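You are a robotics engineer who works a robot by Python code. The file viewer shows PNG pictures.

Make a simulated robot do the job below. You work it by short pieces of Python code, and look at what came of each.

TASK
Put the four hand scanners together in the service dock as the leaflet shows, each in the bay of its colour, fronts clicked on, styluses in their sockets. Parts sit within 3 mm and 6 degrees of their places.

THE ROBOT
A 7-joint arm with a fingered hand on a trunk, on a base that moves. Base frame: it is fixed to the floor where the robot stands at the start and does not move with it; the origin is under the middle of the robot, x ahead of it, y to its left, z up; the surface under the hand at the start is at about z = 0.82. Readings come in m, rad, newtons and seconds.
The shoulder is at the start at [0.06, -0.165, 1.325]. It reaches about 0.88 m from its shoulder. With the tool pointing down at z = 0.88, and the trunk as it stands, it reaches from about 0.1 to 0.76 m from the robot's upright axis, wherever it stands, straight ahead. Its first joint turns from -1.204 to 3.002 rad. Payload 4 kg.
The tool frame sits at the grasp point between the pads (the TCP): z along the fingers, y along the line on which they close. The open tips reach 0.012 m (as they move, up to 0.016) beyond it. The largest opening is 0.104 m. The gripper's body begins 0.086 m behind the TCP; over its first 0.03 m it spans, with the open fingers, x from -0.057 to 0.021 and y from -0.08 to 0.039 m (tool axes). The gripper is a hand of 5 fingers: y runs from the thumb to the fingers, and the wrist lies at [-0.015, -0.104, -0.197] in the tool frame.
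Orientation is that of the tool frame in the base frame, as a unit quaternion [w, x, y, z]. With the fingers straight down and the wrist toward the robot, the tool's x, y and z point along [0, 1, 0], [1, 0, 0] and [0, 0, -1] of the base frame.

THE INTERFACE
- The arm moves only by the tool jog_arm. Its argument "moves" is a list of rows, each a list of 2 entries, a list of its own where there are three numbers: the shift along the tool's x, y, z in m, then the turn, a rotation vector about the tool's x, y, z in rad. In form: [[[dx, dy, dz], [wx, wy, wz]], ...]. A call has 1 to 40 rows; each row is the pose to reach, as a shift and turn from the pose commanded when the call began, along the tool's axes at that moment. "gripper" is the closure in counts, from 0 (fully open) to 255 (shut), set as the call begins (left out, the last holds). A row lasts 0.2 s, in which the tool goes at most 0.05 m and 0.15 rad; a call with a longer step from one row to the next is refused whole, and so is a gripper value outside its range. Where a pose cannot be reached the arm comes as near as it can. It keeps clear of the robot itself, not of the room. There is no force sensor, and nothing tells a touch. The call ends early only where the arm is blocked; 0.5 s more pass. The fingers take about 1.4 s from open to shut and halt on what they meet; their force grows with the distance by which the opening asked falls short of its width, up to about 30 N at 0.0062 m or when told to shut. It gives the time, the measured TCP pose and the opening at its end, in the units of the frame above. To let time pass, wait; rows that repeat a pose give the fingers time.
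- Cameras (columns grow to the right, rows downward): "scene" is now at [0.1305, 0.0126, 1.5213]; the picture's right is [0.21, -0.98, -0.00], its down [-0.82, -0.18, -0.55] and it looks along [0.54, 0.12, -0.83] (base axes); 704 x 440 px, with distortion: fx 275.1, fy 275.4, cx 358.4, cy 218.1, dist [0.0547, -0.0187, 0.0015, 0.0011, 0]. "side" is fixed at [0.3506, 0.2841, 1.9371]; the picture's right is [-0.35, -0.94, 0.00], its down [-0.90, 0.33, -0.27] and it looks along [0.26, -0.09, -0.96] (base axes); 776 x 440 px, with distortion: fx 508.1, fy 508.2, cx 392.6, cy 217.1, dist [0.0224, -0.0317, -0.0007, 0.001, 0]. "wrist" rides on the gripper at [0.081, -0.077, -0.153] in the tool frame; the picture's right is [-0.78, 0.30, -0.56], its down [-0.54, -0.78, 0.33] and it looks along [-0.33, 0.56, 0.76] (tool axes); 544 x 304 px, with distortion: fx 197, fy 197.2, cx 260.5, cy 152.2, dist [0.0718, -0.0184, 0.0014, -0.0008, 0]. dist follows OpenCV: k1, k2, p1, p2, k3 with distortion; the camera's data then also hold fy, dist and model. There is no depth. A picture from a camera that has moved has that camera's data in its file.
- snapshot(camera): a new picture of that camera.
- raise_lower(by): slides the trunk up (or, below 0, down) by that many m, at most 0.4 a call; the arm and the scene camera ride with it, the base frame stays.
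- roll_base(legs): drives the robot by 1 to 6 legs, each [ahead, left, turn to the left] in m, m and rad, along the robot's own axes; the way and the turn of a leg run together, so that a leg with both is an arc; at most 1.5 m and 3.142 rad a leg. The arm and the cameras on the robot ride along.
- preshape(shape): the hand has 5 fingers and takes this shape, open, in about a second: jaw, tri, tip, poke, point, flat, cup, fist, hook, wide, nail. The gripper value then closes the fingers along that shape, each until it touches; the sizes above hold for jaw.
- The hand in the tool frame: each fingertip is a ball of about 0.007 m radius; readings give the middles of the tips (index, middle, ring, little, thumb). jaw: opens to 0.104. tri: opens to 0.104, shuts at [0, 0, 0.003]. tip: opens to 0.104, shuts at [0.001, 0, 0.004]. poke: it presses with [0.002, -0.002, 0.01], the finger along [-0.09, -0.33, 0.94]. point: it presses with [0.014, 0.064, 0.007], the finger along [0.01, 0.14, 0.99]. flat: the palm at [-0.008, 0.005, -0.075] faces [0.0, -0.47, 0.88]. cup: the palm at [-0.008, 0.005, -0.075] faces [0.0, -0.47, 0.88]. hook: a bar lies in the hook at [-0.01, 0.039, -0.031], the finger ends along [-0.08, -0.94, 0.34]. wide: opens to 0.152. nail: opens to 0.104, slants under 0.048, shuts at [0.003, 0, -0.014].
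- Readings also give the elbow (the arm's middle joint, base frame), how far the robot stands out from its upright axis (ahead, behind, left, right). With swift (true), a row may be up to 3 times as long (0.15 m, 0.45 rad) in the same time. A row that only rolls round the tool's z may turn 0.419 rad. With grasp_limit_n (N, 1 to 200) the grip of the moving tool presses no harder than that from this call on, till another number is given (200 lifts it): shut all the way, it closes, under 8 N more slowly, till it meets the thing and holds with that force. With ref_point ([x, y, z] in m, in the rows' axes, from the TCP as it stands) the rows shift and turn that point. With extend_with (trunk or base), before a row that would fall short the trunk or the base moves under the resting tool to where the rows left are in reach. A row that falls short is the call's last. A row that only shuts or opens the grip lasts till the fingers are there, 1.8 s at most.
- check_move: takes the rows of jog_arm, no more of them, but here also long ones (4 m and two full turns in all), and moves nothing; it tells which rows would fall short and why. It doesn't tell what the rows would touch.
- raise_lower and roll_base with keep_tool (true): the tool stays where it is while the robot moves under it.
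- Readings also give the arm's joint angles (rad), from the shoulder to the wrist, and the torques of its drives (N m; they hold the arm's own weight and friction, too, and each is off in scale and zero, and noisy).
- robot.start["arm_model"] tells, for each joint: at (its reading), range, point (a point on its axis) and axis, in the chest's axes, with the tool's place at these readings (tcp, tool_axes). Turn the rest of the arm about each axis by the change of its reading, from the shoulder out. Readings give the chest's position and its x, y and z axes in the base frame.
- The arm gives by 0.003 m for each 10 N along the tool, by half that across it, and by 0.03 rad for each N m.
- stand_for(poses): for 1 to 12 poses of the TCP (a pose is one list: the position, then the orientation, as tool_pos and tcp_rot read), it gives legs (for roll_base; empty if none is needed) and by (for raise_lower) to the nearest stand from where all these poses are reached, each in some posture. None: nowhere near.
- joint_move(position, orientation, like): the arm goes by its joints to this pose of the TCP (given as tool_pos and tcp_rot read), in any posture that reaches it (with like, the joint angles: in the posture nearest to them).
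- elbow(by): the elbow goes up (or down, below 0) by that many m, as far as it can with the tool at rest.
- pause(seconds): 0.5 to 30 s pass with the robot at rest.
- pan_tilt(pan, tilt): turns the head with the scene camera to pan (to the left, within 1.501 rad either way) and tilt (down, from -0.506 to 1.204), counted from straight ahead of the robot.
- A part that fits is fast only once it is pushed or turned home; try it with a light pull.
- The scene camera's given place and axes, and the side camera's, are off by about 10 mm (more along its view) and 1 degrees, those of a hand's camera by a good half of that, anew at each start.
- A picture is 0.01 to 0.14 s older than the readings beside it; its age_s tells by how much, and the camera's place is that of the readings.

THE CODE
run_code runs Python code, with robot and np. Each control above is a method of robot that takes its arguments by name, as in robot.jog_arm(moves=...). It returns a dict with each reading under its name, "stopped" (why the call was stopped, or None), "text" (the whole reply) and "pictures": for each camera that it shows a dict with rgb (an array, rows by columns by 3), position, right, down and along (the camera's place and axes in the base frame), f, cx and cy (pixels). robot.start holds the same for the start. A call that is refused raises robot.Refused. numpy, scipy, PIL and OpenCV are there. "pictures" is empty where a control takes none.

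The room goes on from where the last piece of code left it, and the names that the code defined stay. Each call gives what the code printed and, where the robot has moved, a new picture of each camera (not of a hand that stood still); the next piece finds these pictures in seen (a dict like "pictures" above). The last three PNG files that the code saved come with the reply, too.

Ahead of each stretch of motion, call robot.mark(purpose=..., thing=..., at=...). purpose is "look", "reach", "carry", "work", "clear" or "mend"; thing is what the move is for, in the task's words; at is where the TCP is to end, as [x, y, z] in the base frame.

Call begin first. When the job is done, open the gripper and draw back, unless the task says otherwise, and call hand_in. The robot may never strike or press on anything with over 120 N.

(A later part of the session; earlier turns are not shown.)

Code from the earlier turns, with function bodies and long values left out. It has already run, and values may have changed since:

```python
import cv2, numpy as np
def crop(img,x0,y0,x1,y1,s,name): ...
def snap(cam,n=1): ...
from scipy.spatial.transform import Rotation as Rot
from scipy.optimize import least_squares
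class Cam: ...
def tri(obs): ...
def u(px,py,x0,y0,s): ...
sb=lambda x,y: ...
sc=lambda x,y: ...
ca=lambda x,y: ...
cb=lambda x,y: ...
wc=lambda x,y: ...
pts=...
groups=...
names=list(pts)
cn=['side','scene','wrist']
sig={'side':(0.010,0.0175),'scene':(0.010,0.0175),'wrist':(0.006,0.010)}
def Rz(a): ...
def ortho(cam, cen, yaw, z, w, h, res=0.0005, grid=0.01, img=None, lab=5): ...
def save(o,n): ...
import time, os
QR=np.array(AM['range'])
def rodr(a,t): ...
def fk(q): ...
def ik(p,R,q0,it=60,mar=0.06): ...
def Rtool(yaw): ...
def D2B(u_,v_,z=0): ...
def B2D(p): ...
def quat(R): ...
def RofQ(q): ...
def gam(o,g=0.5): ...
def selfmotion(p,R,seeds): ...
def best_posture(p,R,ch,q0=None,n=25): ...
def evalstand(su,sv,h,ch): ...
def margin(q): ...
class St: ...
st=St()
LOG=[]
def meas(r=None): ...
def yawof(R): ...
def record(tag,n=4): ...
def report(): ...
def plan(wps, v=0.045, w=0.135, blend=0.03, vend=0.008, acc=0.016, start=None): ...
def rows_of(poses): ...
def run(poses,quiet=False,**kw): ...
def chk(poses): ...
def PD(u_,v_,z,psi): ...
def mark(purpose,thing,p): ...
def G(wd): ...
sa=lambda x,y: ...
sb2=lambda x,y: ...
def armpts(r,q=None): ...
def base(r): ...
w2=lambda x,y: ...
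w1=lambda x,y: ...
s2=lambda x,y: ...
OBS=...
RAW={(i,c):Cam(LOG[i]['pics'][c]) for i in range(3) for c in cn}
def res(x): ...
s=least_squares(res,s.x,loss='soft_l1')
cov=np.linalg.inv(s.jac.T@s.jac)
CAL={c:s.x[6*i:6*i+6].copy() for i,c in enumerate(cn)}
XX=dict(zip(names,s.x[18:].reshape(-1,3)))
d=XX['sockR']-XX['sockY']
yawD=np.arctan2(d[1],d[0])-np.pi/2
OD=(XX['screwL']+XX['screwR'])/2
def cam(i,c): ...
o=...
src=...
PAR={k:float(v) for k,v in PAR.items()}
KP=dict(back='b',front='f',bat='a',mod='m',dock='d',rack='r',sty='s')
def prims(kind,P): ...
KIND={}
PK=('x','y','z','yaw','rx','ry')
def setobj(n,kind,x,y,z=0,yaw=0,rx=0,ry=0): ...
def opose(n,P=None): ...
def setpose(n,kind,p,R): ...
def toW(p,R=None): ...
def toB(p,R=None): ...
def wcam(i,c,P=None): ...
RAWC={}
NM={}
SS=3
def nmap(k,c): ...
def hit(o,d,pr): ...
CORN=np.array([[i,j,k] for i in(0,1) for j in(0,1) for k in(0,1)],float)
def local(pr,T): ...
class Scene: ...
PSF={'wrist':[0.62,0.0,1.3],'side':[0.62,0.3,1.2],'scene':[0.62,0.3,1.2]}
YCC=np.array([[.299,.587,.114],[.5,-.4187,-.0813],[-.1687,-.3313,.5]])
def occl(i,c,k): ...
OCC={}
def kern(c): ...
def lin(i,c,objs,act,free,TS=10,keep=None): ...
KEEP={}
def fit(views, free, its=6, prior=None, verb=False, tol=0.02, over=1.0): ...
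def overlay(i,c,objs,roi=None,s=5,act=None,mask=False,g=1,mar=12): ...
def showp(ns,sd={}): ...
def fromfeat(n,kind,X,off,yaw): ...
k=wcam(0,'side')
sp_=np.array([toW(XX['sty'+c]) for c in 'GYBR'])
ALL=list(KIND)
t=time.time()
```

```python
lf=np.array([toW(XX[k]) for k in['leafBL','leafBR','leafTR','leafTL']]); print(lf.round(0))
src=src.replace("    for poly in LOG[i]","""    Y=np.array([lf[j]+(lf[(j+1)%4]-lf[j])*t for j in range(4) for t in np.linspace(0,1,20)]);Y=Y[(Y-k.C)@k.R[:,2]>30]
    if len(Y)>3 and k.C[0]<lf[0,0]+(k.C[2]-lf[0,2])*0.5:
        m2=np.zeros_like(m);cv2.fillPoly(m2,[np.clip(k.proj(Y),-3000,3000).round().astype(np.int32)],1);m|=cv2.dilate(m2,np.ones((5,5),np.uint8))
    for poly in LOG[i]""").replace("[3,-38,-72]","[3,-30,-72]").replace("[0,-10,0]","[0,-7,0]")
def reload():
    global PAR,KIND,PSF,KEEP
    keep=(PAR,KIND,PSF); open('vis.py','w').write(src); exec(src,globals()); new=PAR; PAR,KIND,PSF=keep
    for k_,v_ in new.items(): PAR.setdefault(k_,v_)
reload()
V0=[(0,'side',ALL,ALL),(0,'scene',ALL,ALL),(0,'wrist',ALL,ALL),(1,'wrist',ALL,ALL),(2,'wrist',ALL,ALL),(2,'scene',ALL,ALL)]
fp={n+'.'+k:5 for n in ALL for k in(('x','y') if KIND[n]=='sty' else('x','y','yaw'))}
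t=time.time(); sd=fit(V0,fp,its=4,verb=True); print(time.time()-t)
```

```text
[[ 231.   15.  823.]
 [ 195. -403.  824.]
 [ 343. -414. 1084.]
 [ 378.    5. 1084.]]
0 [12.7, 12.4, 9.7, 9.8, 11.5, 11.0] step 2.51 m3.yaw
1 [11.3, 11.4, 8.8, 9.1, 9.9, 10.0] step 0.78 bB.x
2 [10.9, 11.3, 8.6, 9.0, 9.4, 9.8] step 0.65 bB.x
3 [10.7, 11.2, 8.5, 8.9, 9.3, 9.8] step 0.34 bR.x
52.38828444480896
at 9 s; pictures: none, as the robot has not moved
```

```python
DIM=[k for k in PAR if '.' not in k and k not in('zt','sL')]
PRI=dict(PAR); 
for c in cn:
    for j in range(6): PRI[c+'.%d'%j]=0
fd={k:3 for k in DIM}; fd['zt']=10; fd.update({'s'+c+'.z':3 for c in 'RGBY'})
fc={c+'.%d'%j:(sig[c][0]*1000 if j<3 else np.degrees(sig[c][1])) for c in cn for j in range(6)}
fv={}
def addview(i,c,sp_=0.3,sr=0.06):
    o={}
    for j in range(6):
        n='v%d%s.%d'%(i,c,j); PAR.setdefault(n,0.); PRI[n]=0; o[n]=sp_ if j<3 else sr
    return o
for i,c,_,_ in V0:
    if c!='side': fv.update(addview(i,c))
t=time.time(); sd=fit(V0,{**fp,**fd,**fc,**fv},its=8,prior=PRI,verb=True,over=1.2); print(time.time()-t)
print(' '.join('%s %.2f(%.2f)'%(k,PAR[k],sd[k]) for k in list(fd)+list(fc)+list(fv))); showp(ALL,sd)
```

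```text
0 [10.6, 11.2, 8.4, 8.8, 9.3, 9.8] step 12.09 side.1
1 [9.0, 8.9, 6.3, 7.0, 7.4, 8.3] step 1.58 side.0
2 [8.9, 8.7, 6.1, 6.7, 7.0, 8.3] step 2.26 bc0
3 [9.0, 8.8, 6.1, 6.8, 7.0, 8.3] step 2.45 bc0
4 [8.9, 8.8, 6.1, 6.7, 7.0, 8.3] step 1.26 fo0
5 [8.9, 8.8, 6.0, 6.6, 7.0, 8.3] step 0.48 drH
6 [8.9, 8.8, 6.0, 6.5, 6.9, 8.2] step 0.54 drH
7 [8.9, 8.7, 6.0, 6.3, 7.0, 8.2] step 1.54 fo0
113.42911171913147
bL 74.74(0.08) bwn 23.91(0.05) bww 28.80(0.05) bxs 15.09(0.10) bt 2.83(0.05) bH 14.09(0.14) bfl 3.85(0.20) bd0 -7.93(0.08) bd1 -5.06(0.12) bHd 11.89(0.23) bp0 41.99(0.09) bp1 44.72(0.12) bp2 68.98(0.11) bp3 71.73(0.14) bpy0 19.00(0.10) bpy1 21.95(0.10) bHp 12.12(0.20) bc0 -6.00(3.00) bc1 39.77(0.42) bcy 20.92(0.21) bcz 5.15(0.81) bcx 17.50(3.00) bcs 8.00(3.00) bcz2 5.00(3.00) fL 74.59(0.09) fwn 23.95(0.04) fww 28.89(0.05) fxs 15.10(0.10) fh1 10.08(0.15) fh2 11.41(0.15) fb0 19.60(0.26) fb1 70.05(0.11) fby 23.78(0.04) fs0 22.55(0.28) fs1 66.75(0.16) fsy 21.34(0.08) fo0 -4.03(2.56) fo1 9.27(0.15) foy 16.12(0.18) fk0 -17.21(0.15) fkp 13.85(0.04) fkx 4.66(0.10) fky 4.89(0.08) fkq 12.97(0.06) fkh 2.65(0.30) aL 30.88(0.07) aW 20.01(0.05) aH 18.12(0.11) alx 19.94(0.06) aly 13.94(0.04) mL 18.05(0.05) mW 10.91(0.04) mH 18.27(0.13) mlx 11.04(0.12) mly 4.99(0.08) dx0 -104.01(0.11) dx1 116.82(0.12) dW 184.13(0.15) dH 8.73(0.11) dp 89.93(0.08) dl0 -101.06(0.12) dl1 -82.96(0.09) dly 30.00(0.09) dr0 25.45(0.06) dr1 27.54(0.06) drx0 -59.92(0.11) drx1 13.64(0.13) drH 4.91(0.09) de0 76.33(0.09) de1 78.47(0.15) dey 17.52(0.12) dsx 101.91(0.10) dsr 10.38(0.04) dsi 6.53(0.05) dsH 36.45(0.12) dtx 12.21(0.06) dty 207.08(0.20) dtH 1.14(0.38) dsy 196.38(0.24) dscr 4.43(0.12) rL 100.21(0.19) rW 20.20(0.08) rH 2.22(0.08) rp 50.19(0.11) rr 11.75(0.09) rsH 28.49(0.38) sr 5.54(0.07) zt 821.79(3.59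) sR.z 102.13(0.61) sG.z 104.16(1.21) sB.z 102.22(1.33) sY.z 102.94(1.88) side.0 1.76(0.89) side.1 -11.54(1.53) side.2 -10.20(3.59) side.3 0.38(0.05) side.4 0.87(0.03) side.5 0.61(0.05) scene.0 -7.76(0.73) scene.1 -5.04(1.97) scene.2 4.12(3.19) scene.3 1.29(0.05) scene.4 1.55(0.05) scene.5 0.44(0.06) wrist.0 -4.55(2.27) wrist.1 -0.26(1.17) wrist.2 -0.65(2.74) wrist.3 -0.50(0.05) wrist.4 -0.01(0.05) wrist.5 -0.50(0.05) v0scene.0 0.02(0.29) v0scene.1 -0.08(0.28) v0scene.2 -0.37(0.26) v0scene.3 0.03(0.05) v0scene.4 -0.04(0.04) v0scene.5 -0.01(0.04) v0wrist.0 0.16(0.26) v0wrist.1 -0.20(0.25) v0wrist.2 0.13(0.20) v0wrist.3 0.01(0.04) v0wrist.4 0.05(0.04) v0wrist.5 0.08(0.04) v1wrist.0 -0.18(0.25) v1wrist.1 0.21(0.23) v1wrist.2 -0.18(0.19) v1wrist.3 0.00(0.04) v1wrist.4 -0.04(0.04) v1wrist.5 0.03(0.04) v2wrist.0 -0.02(0.29) v2wrist.1 -0.07(0.29) v2wrist.2 0.05(0.21) v2wrist.3 -0.00(0.04) v2wrist.4 -0.01(0.04) v2wrist.5 -0.11(0.04) v2scene.0 0.08(0.29) v2scene.1 0.09(0.28) v2scene.2 0.36(0.26) v2scene.3 -0.01(0.05) v2scene.4 0.04(0.04) v2scene.5 0.00(0.04)
dock     x -0.39(0.64) y 0.89(0.69) z 0.00 yaw 0.02(0.05) rx 0.00 ry 0.00
bR       x 9.46(0.67) y -281.92(0.71) z 0.00 yaw 6.38(0.06) rx 0.00 ry 0.00
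bY       x 114.02(0.74) y 275.36(0.78) z 0.00 yaw 183.61(0.07) rx 0.00 ry 0.00
bB       x 316.63(0.85) y 260.75(0.87) z 0.00 yaw 0.29(0.08) rx 0.00 ry 0.00
bG       x 375.61(0.86) y 125.01(0.87) z 0.00 yaw -94.25(0.09) rx 0.00 ry 0.00
fR       x 224.75(0.77) y 168.43(0.80) z 0.00 yaw 5.54(0.08) rx 0.00 ry 0.00
fY       x -58.86(0.72) y 387.14(0.78) z 0.00 yaw 90.18(0.06) rx 0.00 ry 0.00
fB       x 105.10(0.78) y 393.69(0.83) z 0.00 yaw -0.15(0.07) rx 0.00 ry 0.00
fG       x -1.15(0.70) y -411.05(0.74) z 0.00 yaw 0.05(0.07) rx 0.00 ry 0.00
a1       x 235.54(0.84) y 360.47(0.87) z 0.00 yaw 6.62(0.24) rx 0.00 ry 0.00
a2       x -73.19(0.67) y 267.69(0.72) z 0.00 yaw 0.04(0.13) rx 0.00 ry 0.00
a3       x 242.77(0.76) y 71.81(0.79) z 0.00 yaw 20.03(0.18) rx 0.00 ry 0.00
a4       x -42.32(0.72) y -482.85(0.77) z 0.00 yaw 0.27(0.35) rx 0.00 ry 0.00
m1       x 58.84(0.79) y 463.40(0.85) z 0.00 yaw 1.57(0.36) rx 0.00 ry 0.00
m2       x 6.02(0.69) y 250.49(0.74) z 0.00 yaw 97.84(0.30) rx 0.00 ry 0.00
m3       x 158.27(0.72) y 83.09(0.76) z 0.00 yaw 75.64(0.26) rx 0.00 ry 0.00
m4       x 151.25(0.70) y 6.10(0.74) z 0.00 yaw 102.60(0.30) rx 0.00 ry 0.00
rack     x 140.18(0.74) y -348.77(0.78) z 0.00 yaw 0.04(0.07) rx 0.00 ry 0.00
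sG       x 139.86(0.78) y -273.90(0.78) z 104.16(1.21) yaw 0.00 rx 0.00 ry 0.00
sY       x 139.82(1.04) y -323.45(0.91) z 102.94(1.88) yaw 0.00 rx 0.00 ry 0.00
sB       x 139.71(0.81) y -373.63(0.82) z 102.22(1.33) yaw 0.00 rx 0.00 ry 0.00
sR       x 139.89(0.79) y -423.80(0.81) z 102.13(0.61) yaw 0.00 rx 0.00 ry 0.00
at 9 s; pictures: none, as the robot has not moved
```

```python
src=src.replace("for ax in((0,1,2) if q[7]==0 else(0,1)):","for ax in(0,1,2):").replace("for e1 in((0,1) if q[7]==0 else(1,)):","for e1 in(0,1):").replace("for z in((0,1) if q[7]==2 else(1,)):","for z in(0,1):")
src=src.replace("B(c-s_,c+s_,-s_,s_,P['bcz'],P['bcz2'],2,1)","B(c-s_,c+s_,-s_,s_,P['bfl']+max(P['bcz'],.1),P['bfl']+max(P['bcz'],.1)+max(P['bcz2'],.1),2,1)").replace("-P['bcy'],P['bcy'],fl,P['bcz'],1,1)","-P['bcy'],P['bcy'],fl,fl+max(P['bcz'],.1),1,1)")
reload()
for k_,v_ in dict(bcz=1,bcz2=1,bc0=-4,bcy=20,fkh=0.6,fo0=-3,fk0=-16.3,bfl=3.5).items(): PAR[k_]=PRI[k_]=v_
t=time.time()
def tune(v,grid):
    best=[]
    for p in grid:
        PSF[v[1]]=list(p); a,b,c_,n=lin(*v,['zt']); best.append((round(np.sqrt(np.exp(c_/n)-40),2),p))
    best.sort(); print(v[1],best[:6]); PSF[v[1]]=list(best[0][1])
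sub=['fB','bY','a1','m1','fY','a2','m2']
for v in[(2,'wrist',ALL,sub),(0,'side',ALL,sub),(2,'scene',ALL,sub)]:
    tune(v,[(s_,a,1.1) for s_ in(0.45,0.55,0.65,0.78) for a in(0,0.4,0.9,1.5)])
    tune(v,[tuple(PSF[v[1]][:2])+(c_,) for c_ in(0.5,0.65,0.8,1.0,1.3)])
print(time.time()-t)
```

```text
wrist [(np.float64(7.23), (0.65, 0.4, 1.1)), (np.float64(7.24), (0.55, 0, 1.1)), (np.float64(7.3), (0.55, 0.4, 1.1)), (np.float64(7.33), (0.65, 0.9, 1.1)), (np.float64(7.36), (0.45, 0, 1.1)), (np.float64(7.41), (0.78, 0.9, 1.1))]
wrist [(np.float64(7.21), (0.65, 0.4, 1.3)), (np.float64(7.27), (0.65, 0.4, 1.0)), (np.float64(7.42), (0.65, 0.4, 0.8)), (np.float64(7.61), (0.65, 0.4, 0.65)), (np.float64(7.86), (0.65, 0.4, 0.5))]
side [(np.float64(8.94), (0.45, 0.4, 1.1)), (np.float64(9.03), (0.45, 0, 1.1)), (np.float64(9.07), (0.55, 0.9, 1.1)), (np.float64(9.11), (0.55, 0.4, 1.1)), (np.float64(9.27), (0.45, 0.9, 1.1)), (np.float64(9.31), (0.55, 1.5, 1.1))]
side [(np.float64(8.96), (0.45, 0.4, 1.0)), (np.float64(8.96), (0.45, 0.4, 1.3)), (np.float64(9.07), (0.45, 0.4, 0.8)), (np.float64(9.22), (0.45, 0.4, 0.65)), (np.float64(9.43), (0.45, 0.4, 0.5))]
scene [(np.float64(8.63), (0.45, 0.4, 1.1)), (np.float64(8.67), (0.55, 0.9, 1.1)), (np.float64(8.73), (0.55, 0.4, 1.1)), (np.float64(8.76), (0.45, 0, 1.1)), (np.float64(8.91), (0.55, 1.5, 1.1)), (np.float64(8.92), (0.45, 0.9, 1.1))]
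scene [(np.float64(8.65), (0.45, 0.4, 1.0)), (np.float64(8.65), (0.45, 0.4, 1.3)), (np.float64(8.74), (0.45, 0.4, 0.8)), (np.float64(8.86), (0.45, 0.4, 0.65)), (np.float64(9.03), (0.45, 0.4, 0.5))]
58.65199303627014
at 9 s; pictures: none, as the robot has not moved
```

```python
PSF.update(wrist=[0.6,0.3,1.2],side=[0.48,0.5,1.1],scene=[0.5,0.6,1.1])
t=time.time(); sd=fit(V0,{**fp,**fd,**fc,**fv},its=7,prior=PRI,verb=True,over=1.2); print(time.time()-t)
print(' '.join('%s %.2f(%.2f)'%(k,PAR[k],sd[k]) for k in list(fd)+list(fc)))
def compare(i,c,roi,s=5,g=1):
    kk=KEEP[i,c]; im=LOG[i]['pics'][c]['rgb']; sy=im.copy(); sy[kk['px']]=np.clip(kk['syn'],0,255); x0,y0,x1,y1=roi
    df=np.clip(128+3*(im.astype(int)-sy),0,255).astype(np.uint8)
    return np.vstack([cv2.resize(a[y0:y1,x0:x1],None,fx=s,fy=s,interpolation=cv2.INTER_CUBIC) for a in(gam(im,g),gam(sy,g),df)])
save(compare(2,'wrist',(5,95,300,235),s=4),'a.png'); save(compare(1,'wrist',(10,100,300,260),s=4),'b.png')
```

```text
0 [8.4, 7.9, 6.1, 6.3, 6.7, 7.5] step 1.79 bcx
1 [8.1, 7.5, 5.8, 6.1, 6.1, 7.2] step 0.67 bcz2
2 [8.0, 7.5, 5.8, 6.1, 6.0, 7.1] step 0.52 bcz2
3 [8.0, 7.5, 5.8, 6.1, 6.0, 7.1] step 1.01 bc0
4 [8.0, 7.5, 5.8, 6.0, 6.0, 7.1] step 0.44 bc0
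5 [8.0, 7.5, 5.8, 6.0, 6.0, 7.1] step 0.20 bcz
6 [8.0, 7.5, 5.8, 6.0, 6.0, 7.1] step 0.39 bc0
133.8427858352661
bL 74.80(0.07) bwn 23.96(0.04) bww 28.87(0.04) bxs 15.06(0.09) bt 2.91(0.04) bH 14.49(0.11) bfl 3.54(0.17) bd0 -7.96(0.07) bd1 -4.99(0.10) bHd 12.29(0.20) bp0 41.94(0.08) bp1 44.79(0.09) bp2 68.98(0.10) bp3 71.67(0.13) bpy0 18.97(0.09) bpy1 22.00(0.09) bHp 12.64(0.16) bc0 -5.07(0.34) bc1 40.04(0.17) bcy 20.88(0.10) bcz 1.34(0.36) bcx 15.89(0.16) bcs 8.25(0.10) bcz2 0.83(0.75) fL 74.67(0.07) fwn 23.90(0.03) fww 28.89(0.04) fxs 15.15(0.09) fh1 11.36(0.11) fh2 11.85(0.10) fb0 19.47(0.07) fb1 70.07(0.09) fby 23.81(0.03) fs0 23.13(0.10) fs1 66.54(0.13) fsy 21.14(0.05) fo0 -3.40(0.09) fo1 9.33(0.10) foy 15.97(0.08) fk0 -16.76(0.06) fkp 13.95(0.02) fkx 4.19(0.03) fky 4.80(0.02) fkq 13.00(0.02) fkh 1.67(0.16) aL 31.03(0.05) aW 20.08(0.04) aH 18.64(0.07) alx 19.80(0.03) aly 13.83(0.02) mL 18.07(0.04) mW 10.90(0.03) mH 18.36(0.10) mlx 10.99(0.06) mly 4.94(0.04) dx0 -104.26(0.10) dx1 116.91(0.11) dW 184.22(0.14) dH 8.74(0.09) dp 89.97(0.07) dl0 -101.01(0.09) dl1 -82.98(0.08) dly 30.04(0.04) dr0 25.35(0.05) dr1 27.65(0.05) drx0 -59.84(0.11) drx1 13.66(0.12) drH 5.16(0.08) de0 76.28(0.08) de1 78.63(0.13) dey 17.59(0.10) dsx 101.94(0.09) dsr 10.43(0.03) dsi 6.44(0.02) dsH 36.58(0.08) dtx 12.03(0.06) dty 207.05(0.18) dtH 2.76(0.27) dsy 196.76(0.17) dscr 4.26(0.05) rL 100.26(0.15) rW 20.26(0.07) rH 2.36(0.09) rp 50.18(0.09) rr 11.74(0.07) rsH 28.73(0.31) sr 5.58(0.05) zt 822.13(3.54) sR.z 102.52(0.44) sG.z 104.77(0.91) sB.z 102.70(0.98) sY.z 103.38(1.65) side.0 1.82(0.74) side.1 -10.41(1.37) side.2 -11.10(3.54) side.3 0.45(0.03) side.4 0.86(0.02) side.5 0.62(0.04) scene.0 -7.99(0.66) scene.1 -4.69(1.92) scene.2 3.52(3.15) scene.3 1.34(0.05) scene.4 1.55(0.05) scene.5 0.44(0.06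) wrist.0 -4.30(2.26) wrist.1 -0.26(1.12) wrist.2 -1.11(2.69) wrist.3 -0.46(0.04) wrist.4 0.02(0.04) wrist.5 -0.48(0.05)
at 9 s; pictures: a.png, b.png
```

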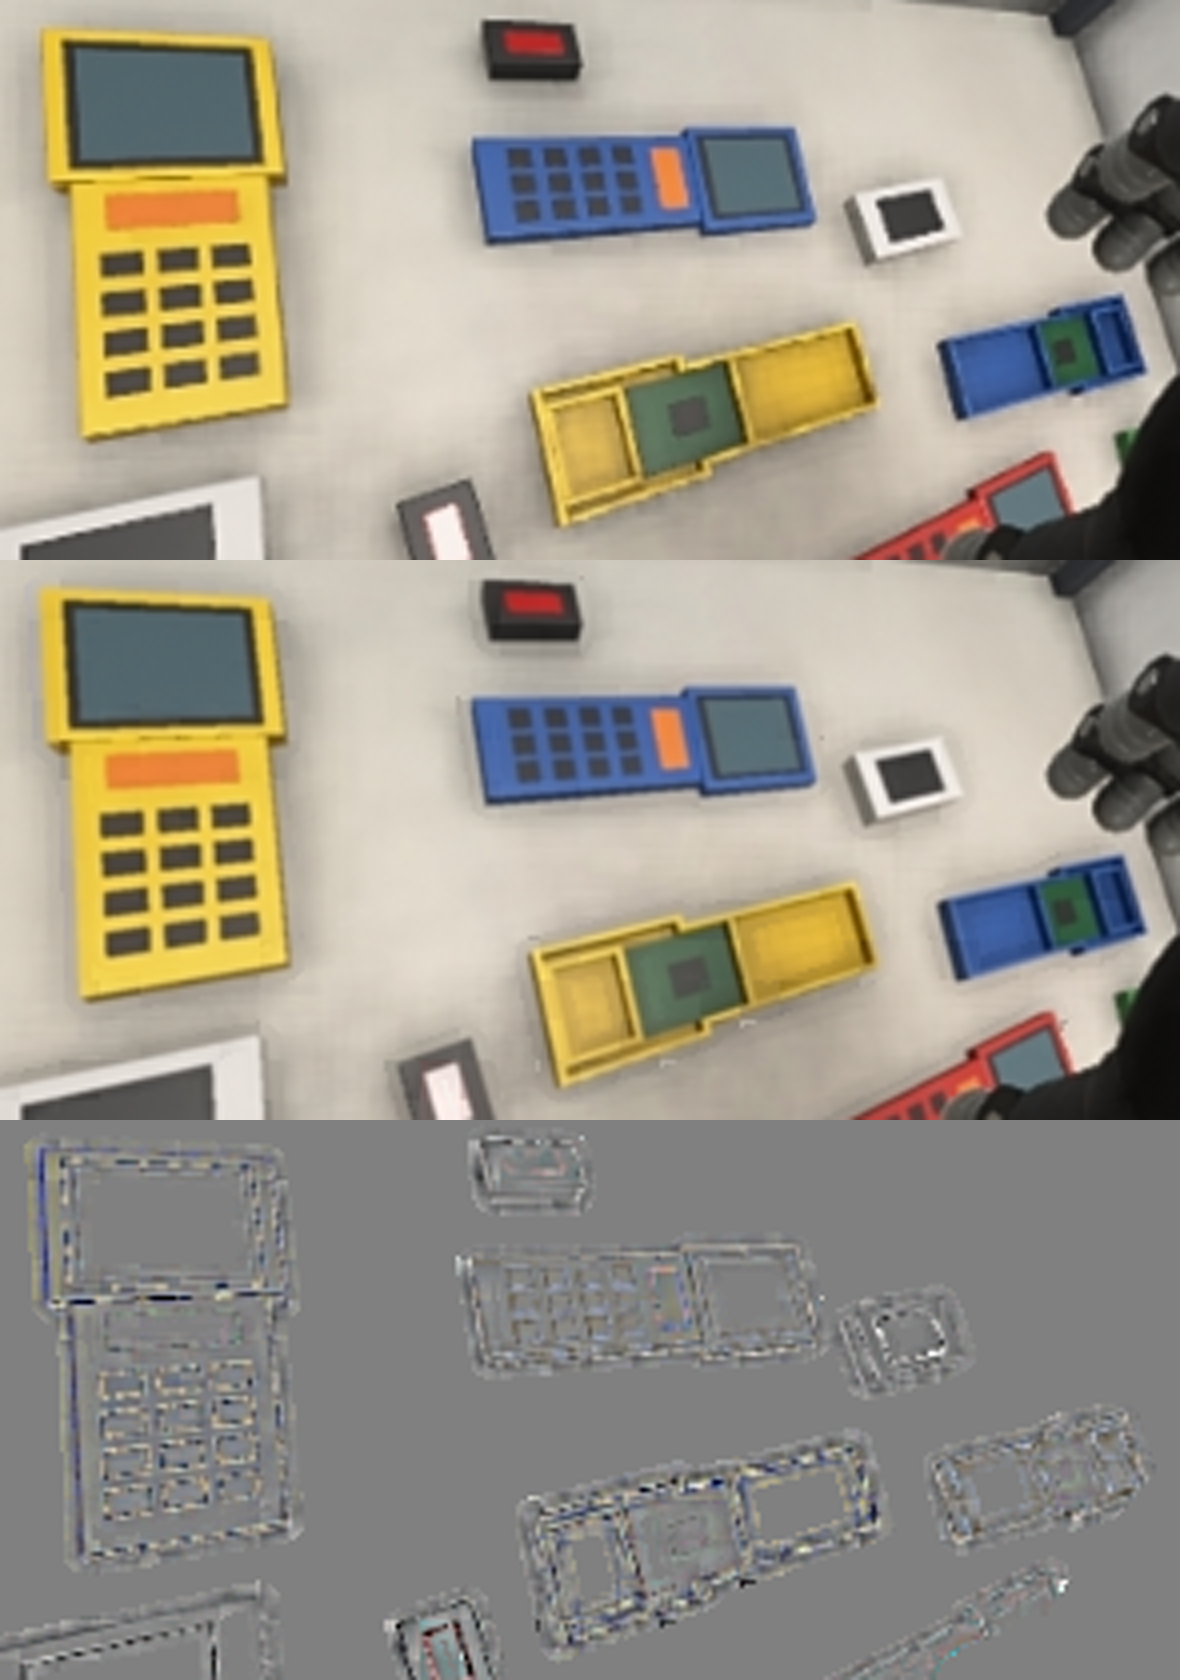

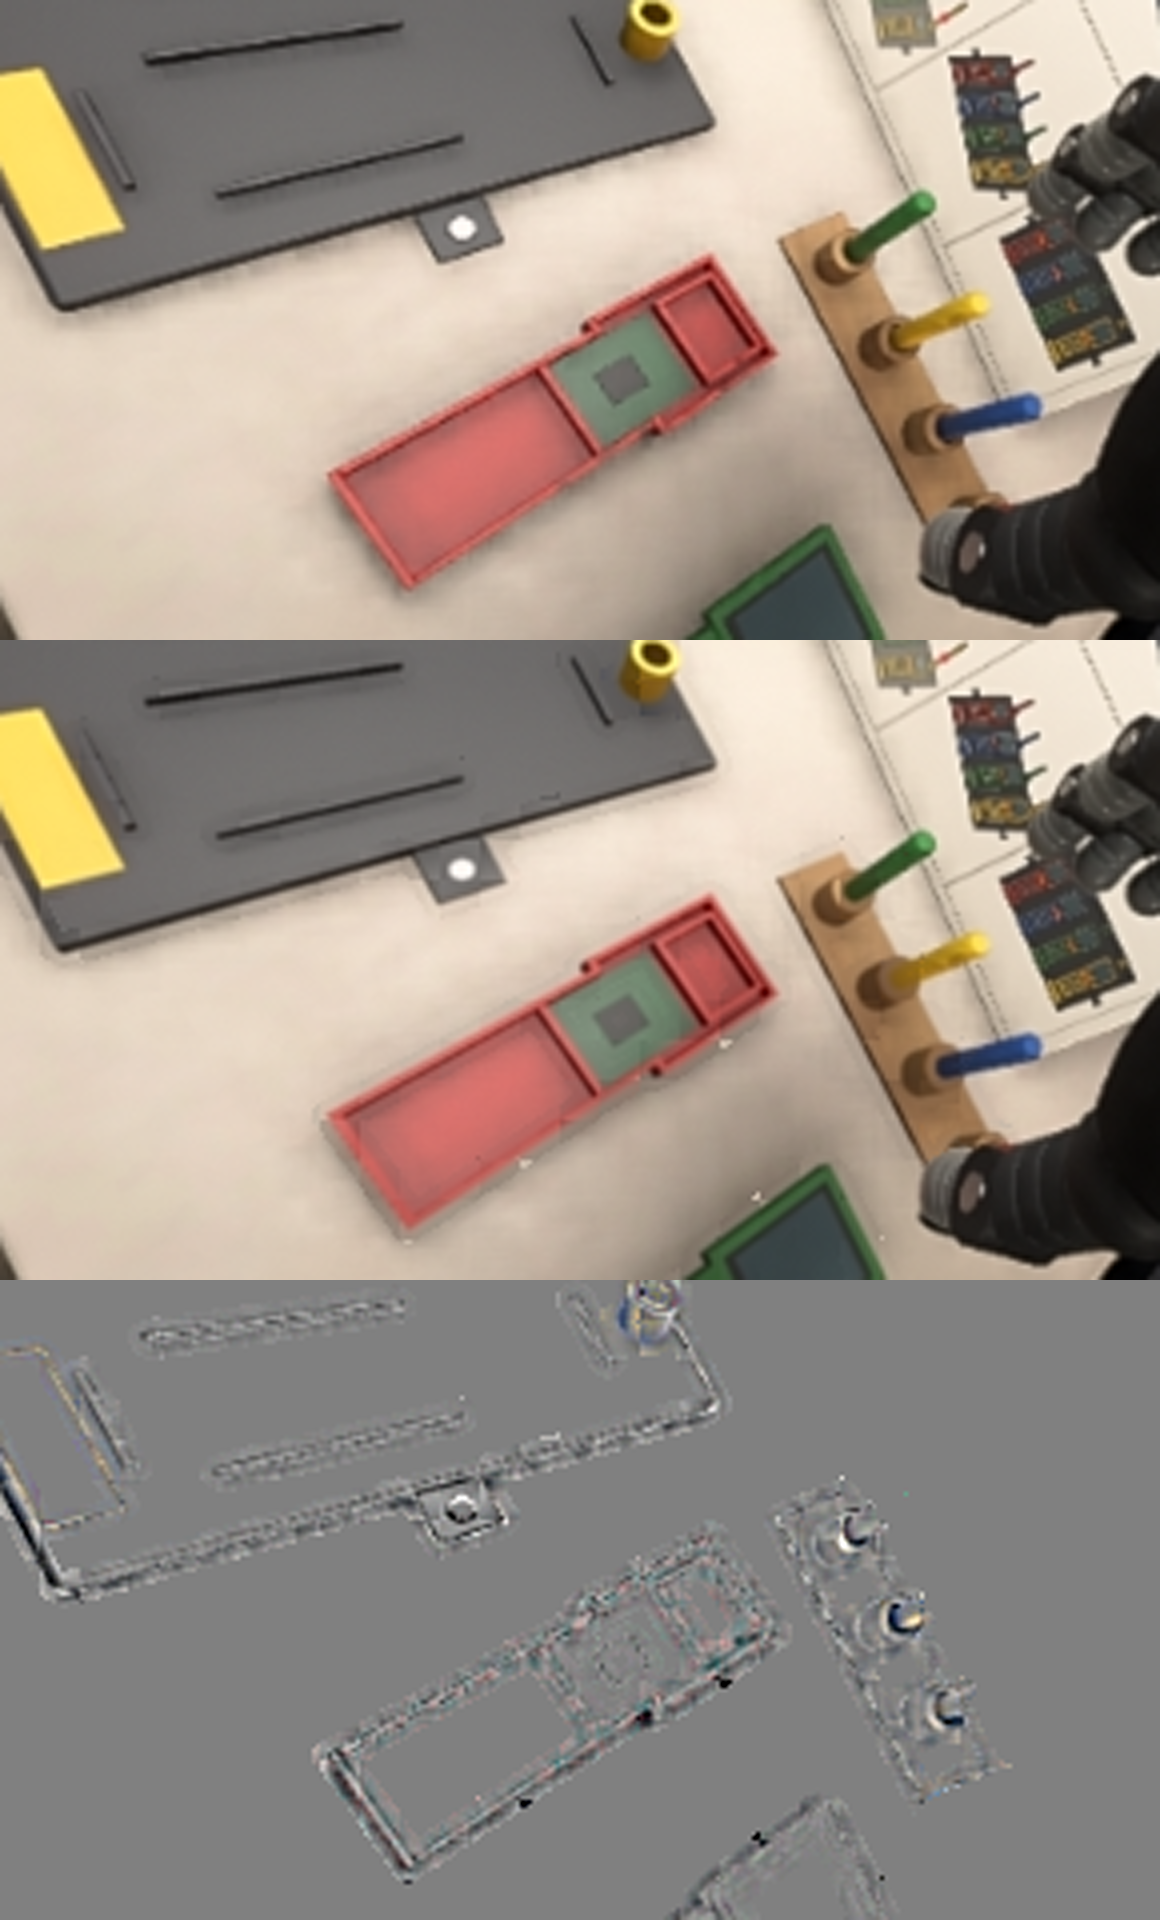

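```python
def tipsover(i,c,roi,s=8,g=0.7,o=None):
    k=wcam(i,c); r=LOG[i]['r']; p,R=toW(*meas(r)); x0,y0,x1,y1=roi
    if o is None:o=cv2.resize(gam(k.img,g)[y0:y1,x0:x1],None,fx=s,fy=s,interpolation=cv2.INTER_CUBIC)
    for t in np.array(r['fingertips'])*1000:
        X=p+R@t; e=np.cross(X-k.C,[1,.3,.2]);e/=np.linalg.norm(e);f=np.cross(X-k.C,e);f/=np.linalg.norm(f);th=np.linspace(0,6.283,50)[:,None]
        q=((k.proj(X+7*(np.cos(th)*e+np.sin(th)*f))-[x0,y0]+.5)*s-.5).round().astype(int)
        for a in q: cv2.circle(o,(int(a[0]),int(a[1])),1,(255,0,255),-1)
    return o
save(np.hstack([tipsover(0,'wrist',(225,105,335,280),s=6),tipsover(2,'wrist',(225,105,335,280),s=6)]),'a.png')
save(np.hstack([tipsover(0,'side',(545,150,615,240),s=8),tipsover(1,'side',(525,160,595,250),s=8),tipsover(0,'scene',(440,170,500,260),s=8)]),'b.png')
# wall place from the posts' feet
print([ (tri([(wcam(0,'side'),a),(wcam(2,'scene'),b)])[0]).round(0) for a,b in [(sb(104,108),s2(155,82)),(sb(64,114),s2(124,85))]])
def chestT(r=None):
    r=r or st.r; U,_,V=np.linalg.svd(np.array(r['chest axes']).T); return np.array(r['chest position']),U@V
def simarm(poses,q=None,chest=None):
    pc,Rc=chest or chestT(); q=np.array(st.r['joint angles']) if q is None else q; out=[]
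    for p,R in poses:
        q,ok=ik(Rc.T@(p-pc),Rc.T@R,q,40,mar=0.0); out.append((q,ok,np.array([toW(pc+Rc@x) for x in fk(q)[2]])))
    return out
def boxd(X,lo,hi): return np.linalg.norm(np.maximum(np.maximum(np.array(lo)-X,X-np.array(hi)),0),axis=-1)
LFP=np.array([(lf[0]*(1-a)+lf[1]*a)*(1-b)+(lf[3]*(1-a)+lf[2]*a)*b for a in np.linspace(0,1,43) for b in np.linspace(0,1,31)])
LFB=np.array([(np.array([420,5,823])*(1-a)+np.array([400,-414,823])*a)*(1-b)+(lf[3]*(1-a)+lf[2]*a)*b for a in np.linspace(0,1,43) for b in np.linspace(0,1,20)])
from scipy.spatial import cKDTree
LFT=cKDTree(LFP)
def clear(poses,q=None,chest=None,gap=None):
    sm=simarm(poses,q,chest); best={}; hg=(gap or st.r['finger_gap'])*500
    for (p,R),(q,ok,A) in zip(poses,sm):
        p,R=toW(p,R); T=lambda a:p+R@np.array(a,float)
        segs={'upper':(A[1],A[3],70),'fore':(A[3],A[5],62),'wrist':(A[5],T([-15,-40,-135]),55),'cam':(T([81,-77,-158]),T([81,-77,-158]),28),'knuck':(T([5,25,-75]),T([-42,25,-75]),22),'thumb':(T([0,-hg-7,2]),T([0,-40,-70]),13),'fing':(T([6,hg+14,-25]),T([-45,hg+14,-35]),12)}
        for n,(a,b,rr) in segs.items():
            X=a+(b-a)*np.linspace(0,1,14)[:,None]
            ds={'leaflet':LFT.query(X)[0].min(),'shelfUp':boxd(X,[-90,-2000,1150],[500,-548,1228]).min(),'shelfMid':boxd(X,[-90,-2000,790],[500,-548,862]).min(),'wallL':(540-X[:,1]).min(),'wallB':(455-X[:,0]).min(),'styl':boxd(X,[133,-432,820],[147,-266,927]).min()}
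            for o,d_ in ds.items():
                if d_-rr<best.get(o,(1e9,))[0]: best[o]=(int(d_-rr),n)
    Q=np.array([a[0] for a in sm])
    print('sim ok',all(a[1] for a in sm),'q_end',Q[-1].round(2),'margin %.2f'%np.minimum(Q-QR[:,0],QR[:,1]-Q).min(),'maxstep %.2f'%(abs(np.diff(Q,axis=0)).max() if len(Q)>1 else 0),'elbow',sm[-1][2][3].round(0),{k:v for k,v in best.items() if v[0]<90})
    return Q[-1]
p1,R1=meas(LOG[1]['r']); p0,R0=meas(LOG[0]['r'])
clear(plan([(p1,R1)],start=(p0,R0)),q=np.array(LOG[0]['r']['joint angles']),chest=chestT(LOG[0]['r'])); print(LOG[1]['r']['joint angles'])
```

```text
[array([418., 503., 824.]), array([416., 522., 824.])]
sim ok True q_end [ 1.33  0.99 -1.55  2.17  0.81 -1.12  1.04] margin 0.28 maxstep 0.09 elbow [ -76. -719. 1277.] {'shelfUp': (-26, 'fore')}
[1.375, 0.981, -1.585, 2.183, 0.813, -1.121, 1.061]
at 9 s; pictures: a.png, b.png
```

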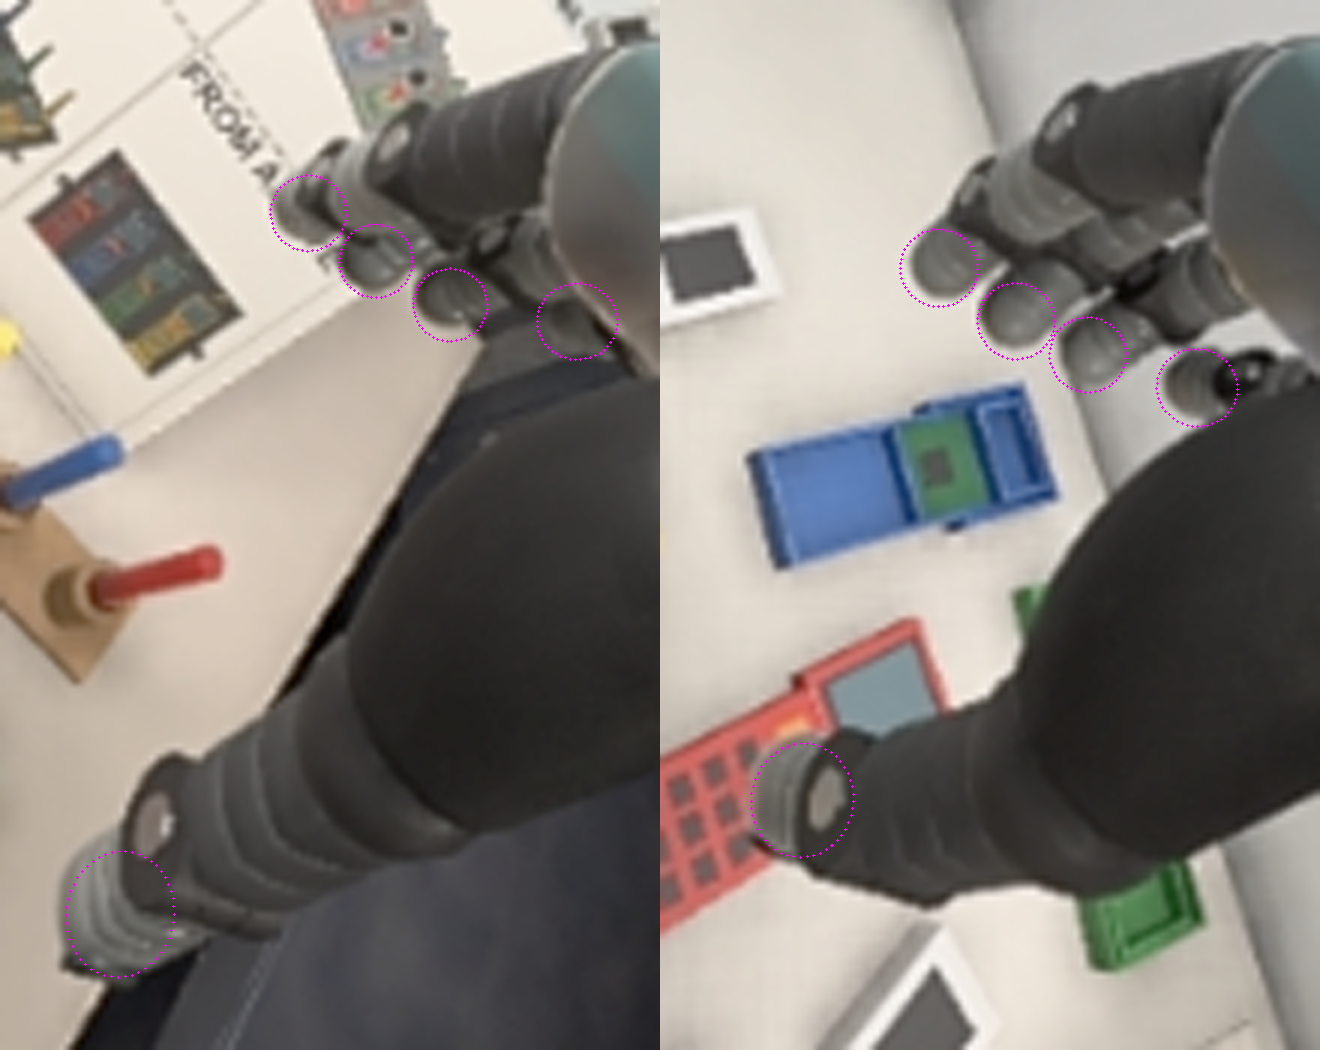

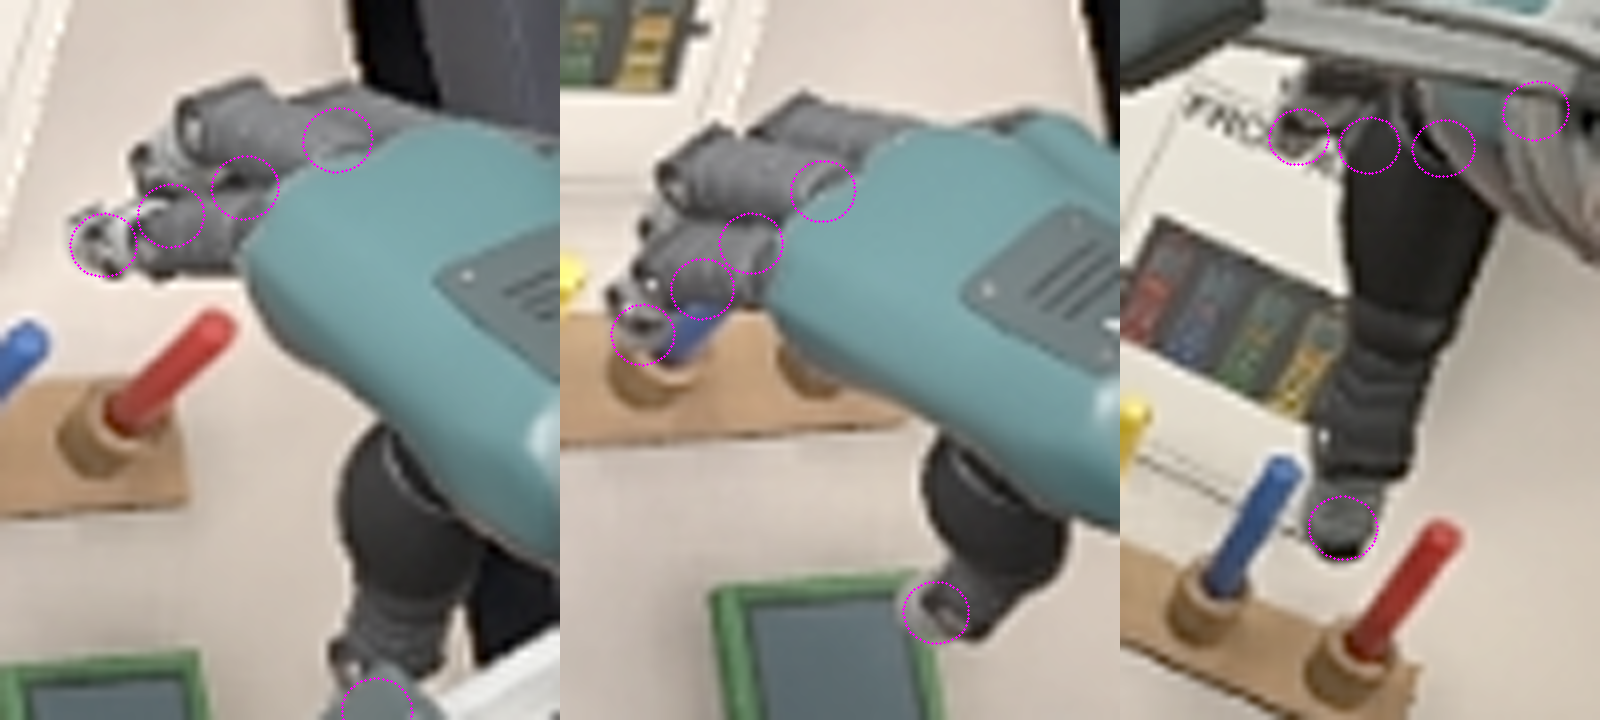

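```python
def PW(x,y,z,psi): return PD(x/1000,y/1000,z/1000,psi)
def onobj(n,lx,ly,z,dpsi):
    p,R=opose(n); q=p+R@[lx,ly,0]; return PW(q[0],q[1],PAR['zt']+z,PAR[n+'.yaw']+dpsi)
pc,Rc=chestT(); dz=-0.125
ps=plan([onobj('bB',28,0,60,90)],start=(st.p+[0,0,dz],st.R)); ps2=plan([onobj('bB',28,0,12,90)],start=ps[-1])
clear(ps+ps2,chest=(pc+[0,0,dz],Rc))
mark('reach','blue back',ps2[-1][0])
base(robot.raise_lower(by=dz)); record('low')
ps=plan([onobj('bB',28,0,60,90)]); ps2=plan([onobj('bB',28,0,12,90)],start=ps[-1]); clear(ps+ps2); chk(ps+ps2)
```

```text
sim ok True q_end [ 1.21  0.5  -1.44  0.57  2.06 -0.97 -1.22] margin 0.40 maxstep 0.45 elbow [ 102.   -9. 1124.] {'leaflet': (60, 'fore'), 'wallB': (32, 'fore')}
None [0.2118, 0.3952, 0.266] [0.2186, 0.3919, 1.2276]
t=10.8 stopped None | dock [110.2 242.3 962.4] yaw 49.70 err mm [0. 0. 0.] rot err deg [0. 0. 0.] gap 0.075
  q [1.377, 0.981, -1.585, 2.185, 0.815, -1.124, 1.063] tau [11.17, 0.07, 4.94, 0.42, -0.92, 0.51, -0.03] elbow [ 0.097 -0.16   1.187]
sim ok True q_end [ 1.22  0.5  -1.44  0.57  2.06 -0.97 -1.22] margin 0.39 maxstep 0.45 elbow [ 102.  -10. 1123.] {'leaflet': (60, 'fore'), 'wallB': (32, 'fore')}
every row is in reach
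fingertips at the last pose, as now bent (base frame): [[0.953, 0.422, 0.829], [0.969, 0.417, 0.829], [0.984, 0.414, 0.833], [0.998, 0.406, 0.846], [0.932, 0.333, 0.83]]
at 11 s; pictures: scene, wrist, side
```

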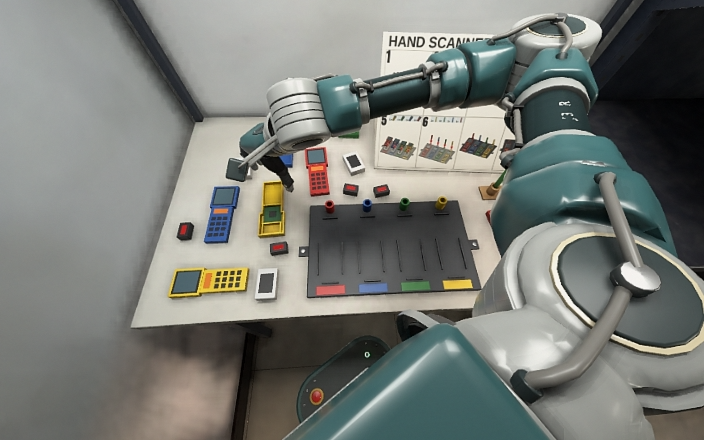

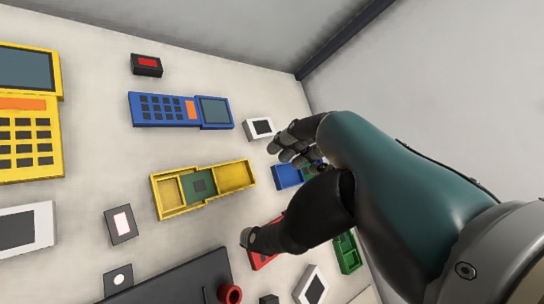

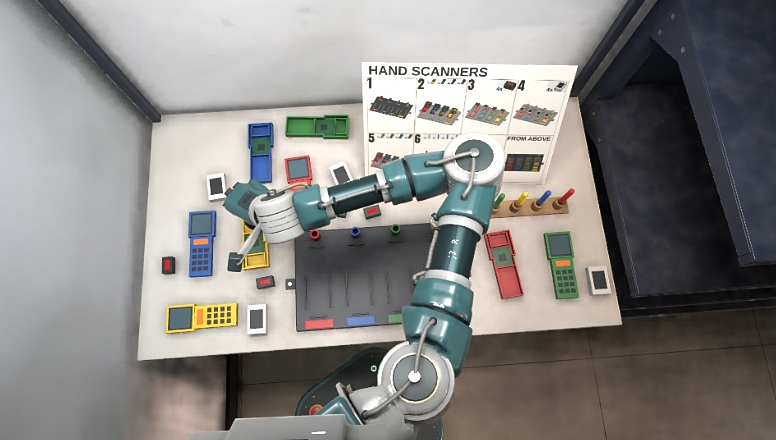

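```python
run(ps); i=record('hover bB')
save(tipsover(i,'wrist',(60,20,400,304),s=4,o=overlay(i,'wrist',ALL,roi=(60,20,400,304),s=4)),'a.png')
```

```text
t=13.0 stopped None | dock [345.5 260.7 879.5] yaw 90.49 err mm [ 0.4 -0.4 -2.6] rot err deg [-0.15  0.21  0.19] gap 0.075
  q [1.26, 0.581, -1.381, 0.742, 1.95, -1.014, -1.073] tau [18.44, 1.69, 3.35, 1.04, 0.36, 0.49, 0.02] elbow [ 0.11  -0.036  1.142]
at 13 s; pictures: scene, wrist, side, a.png
```

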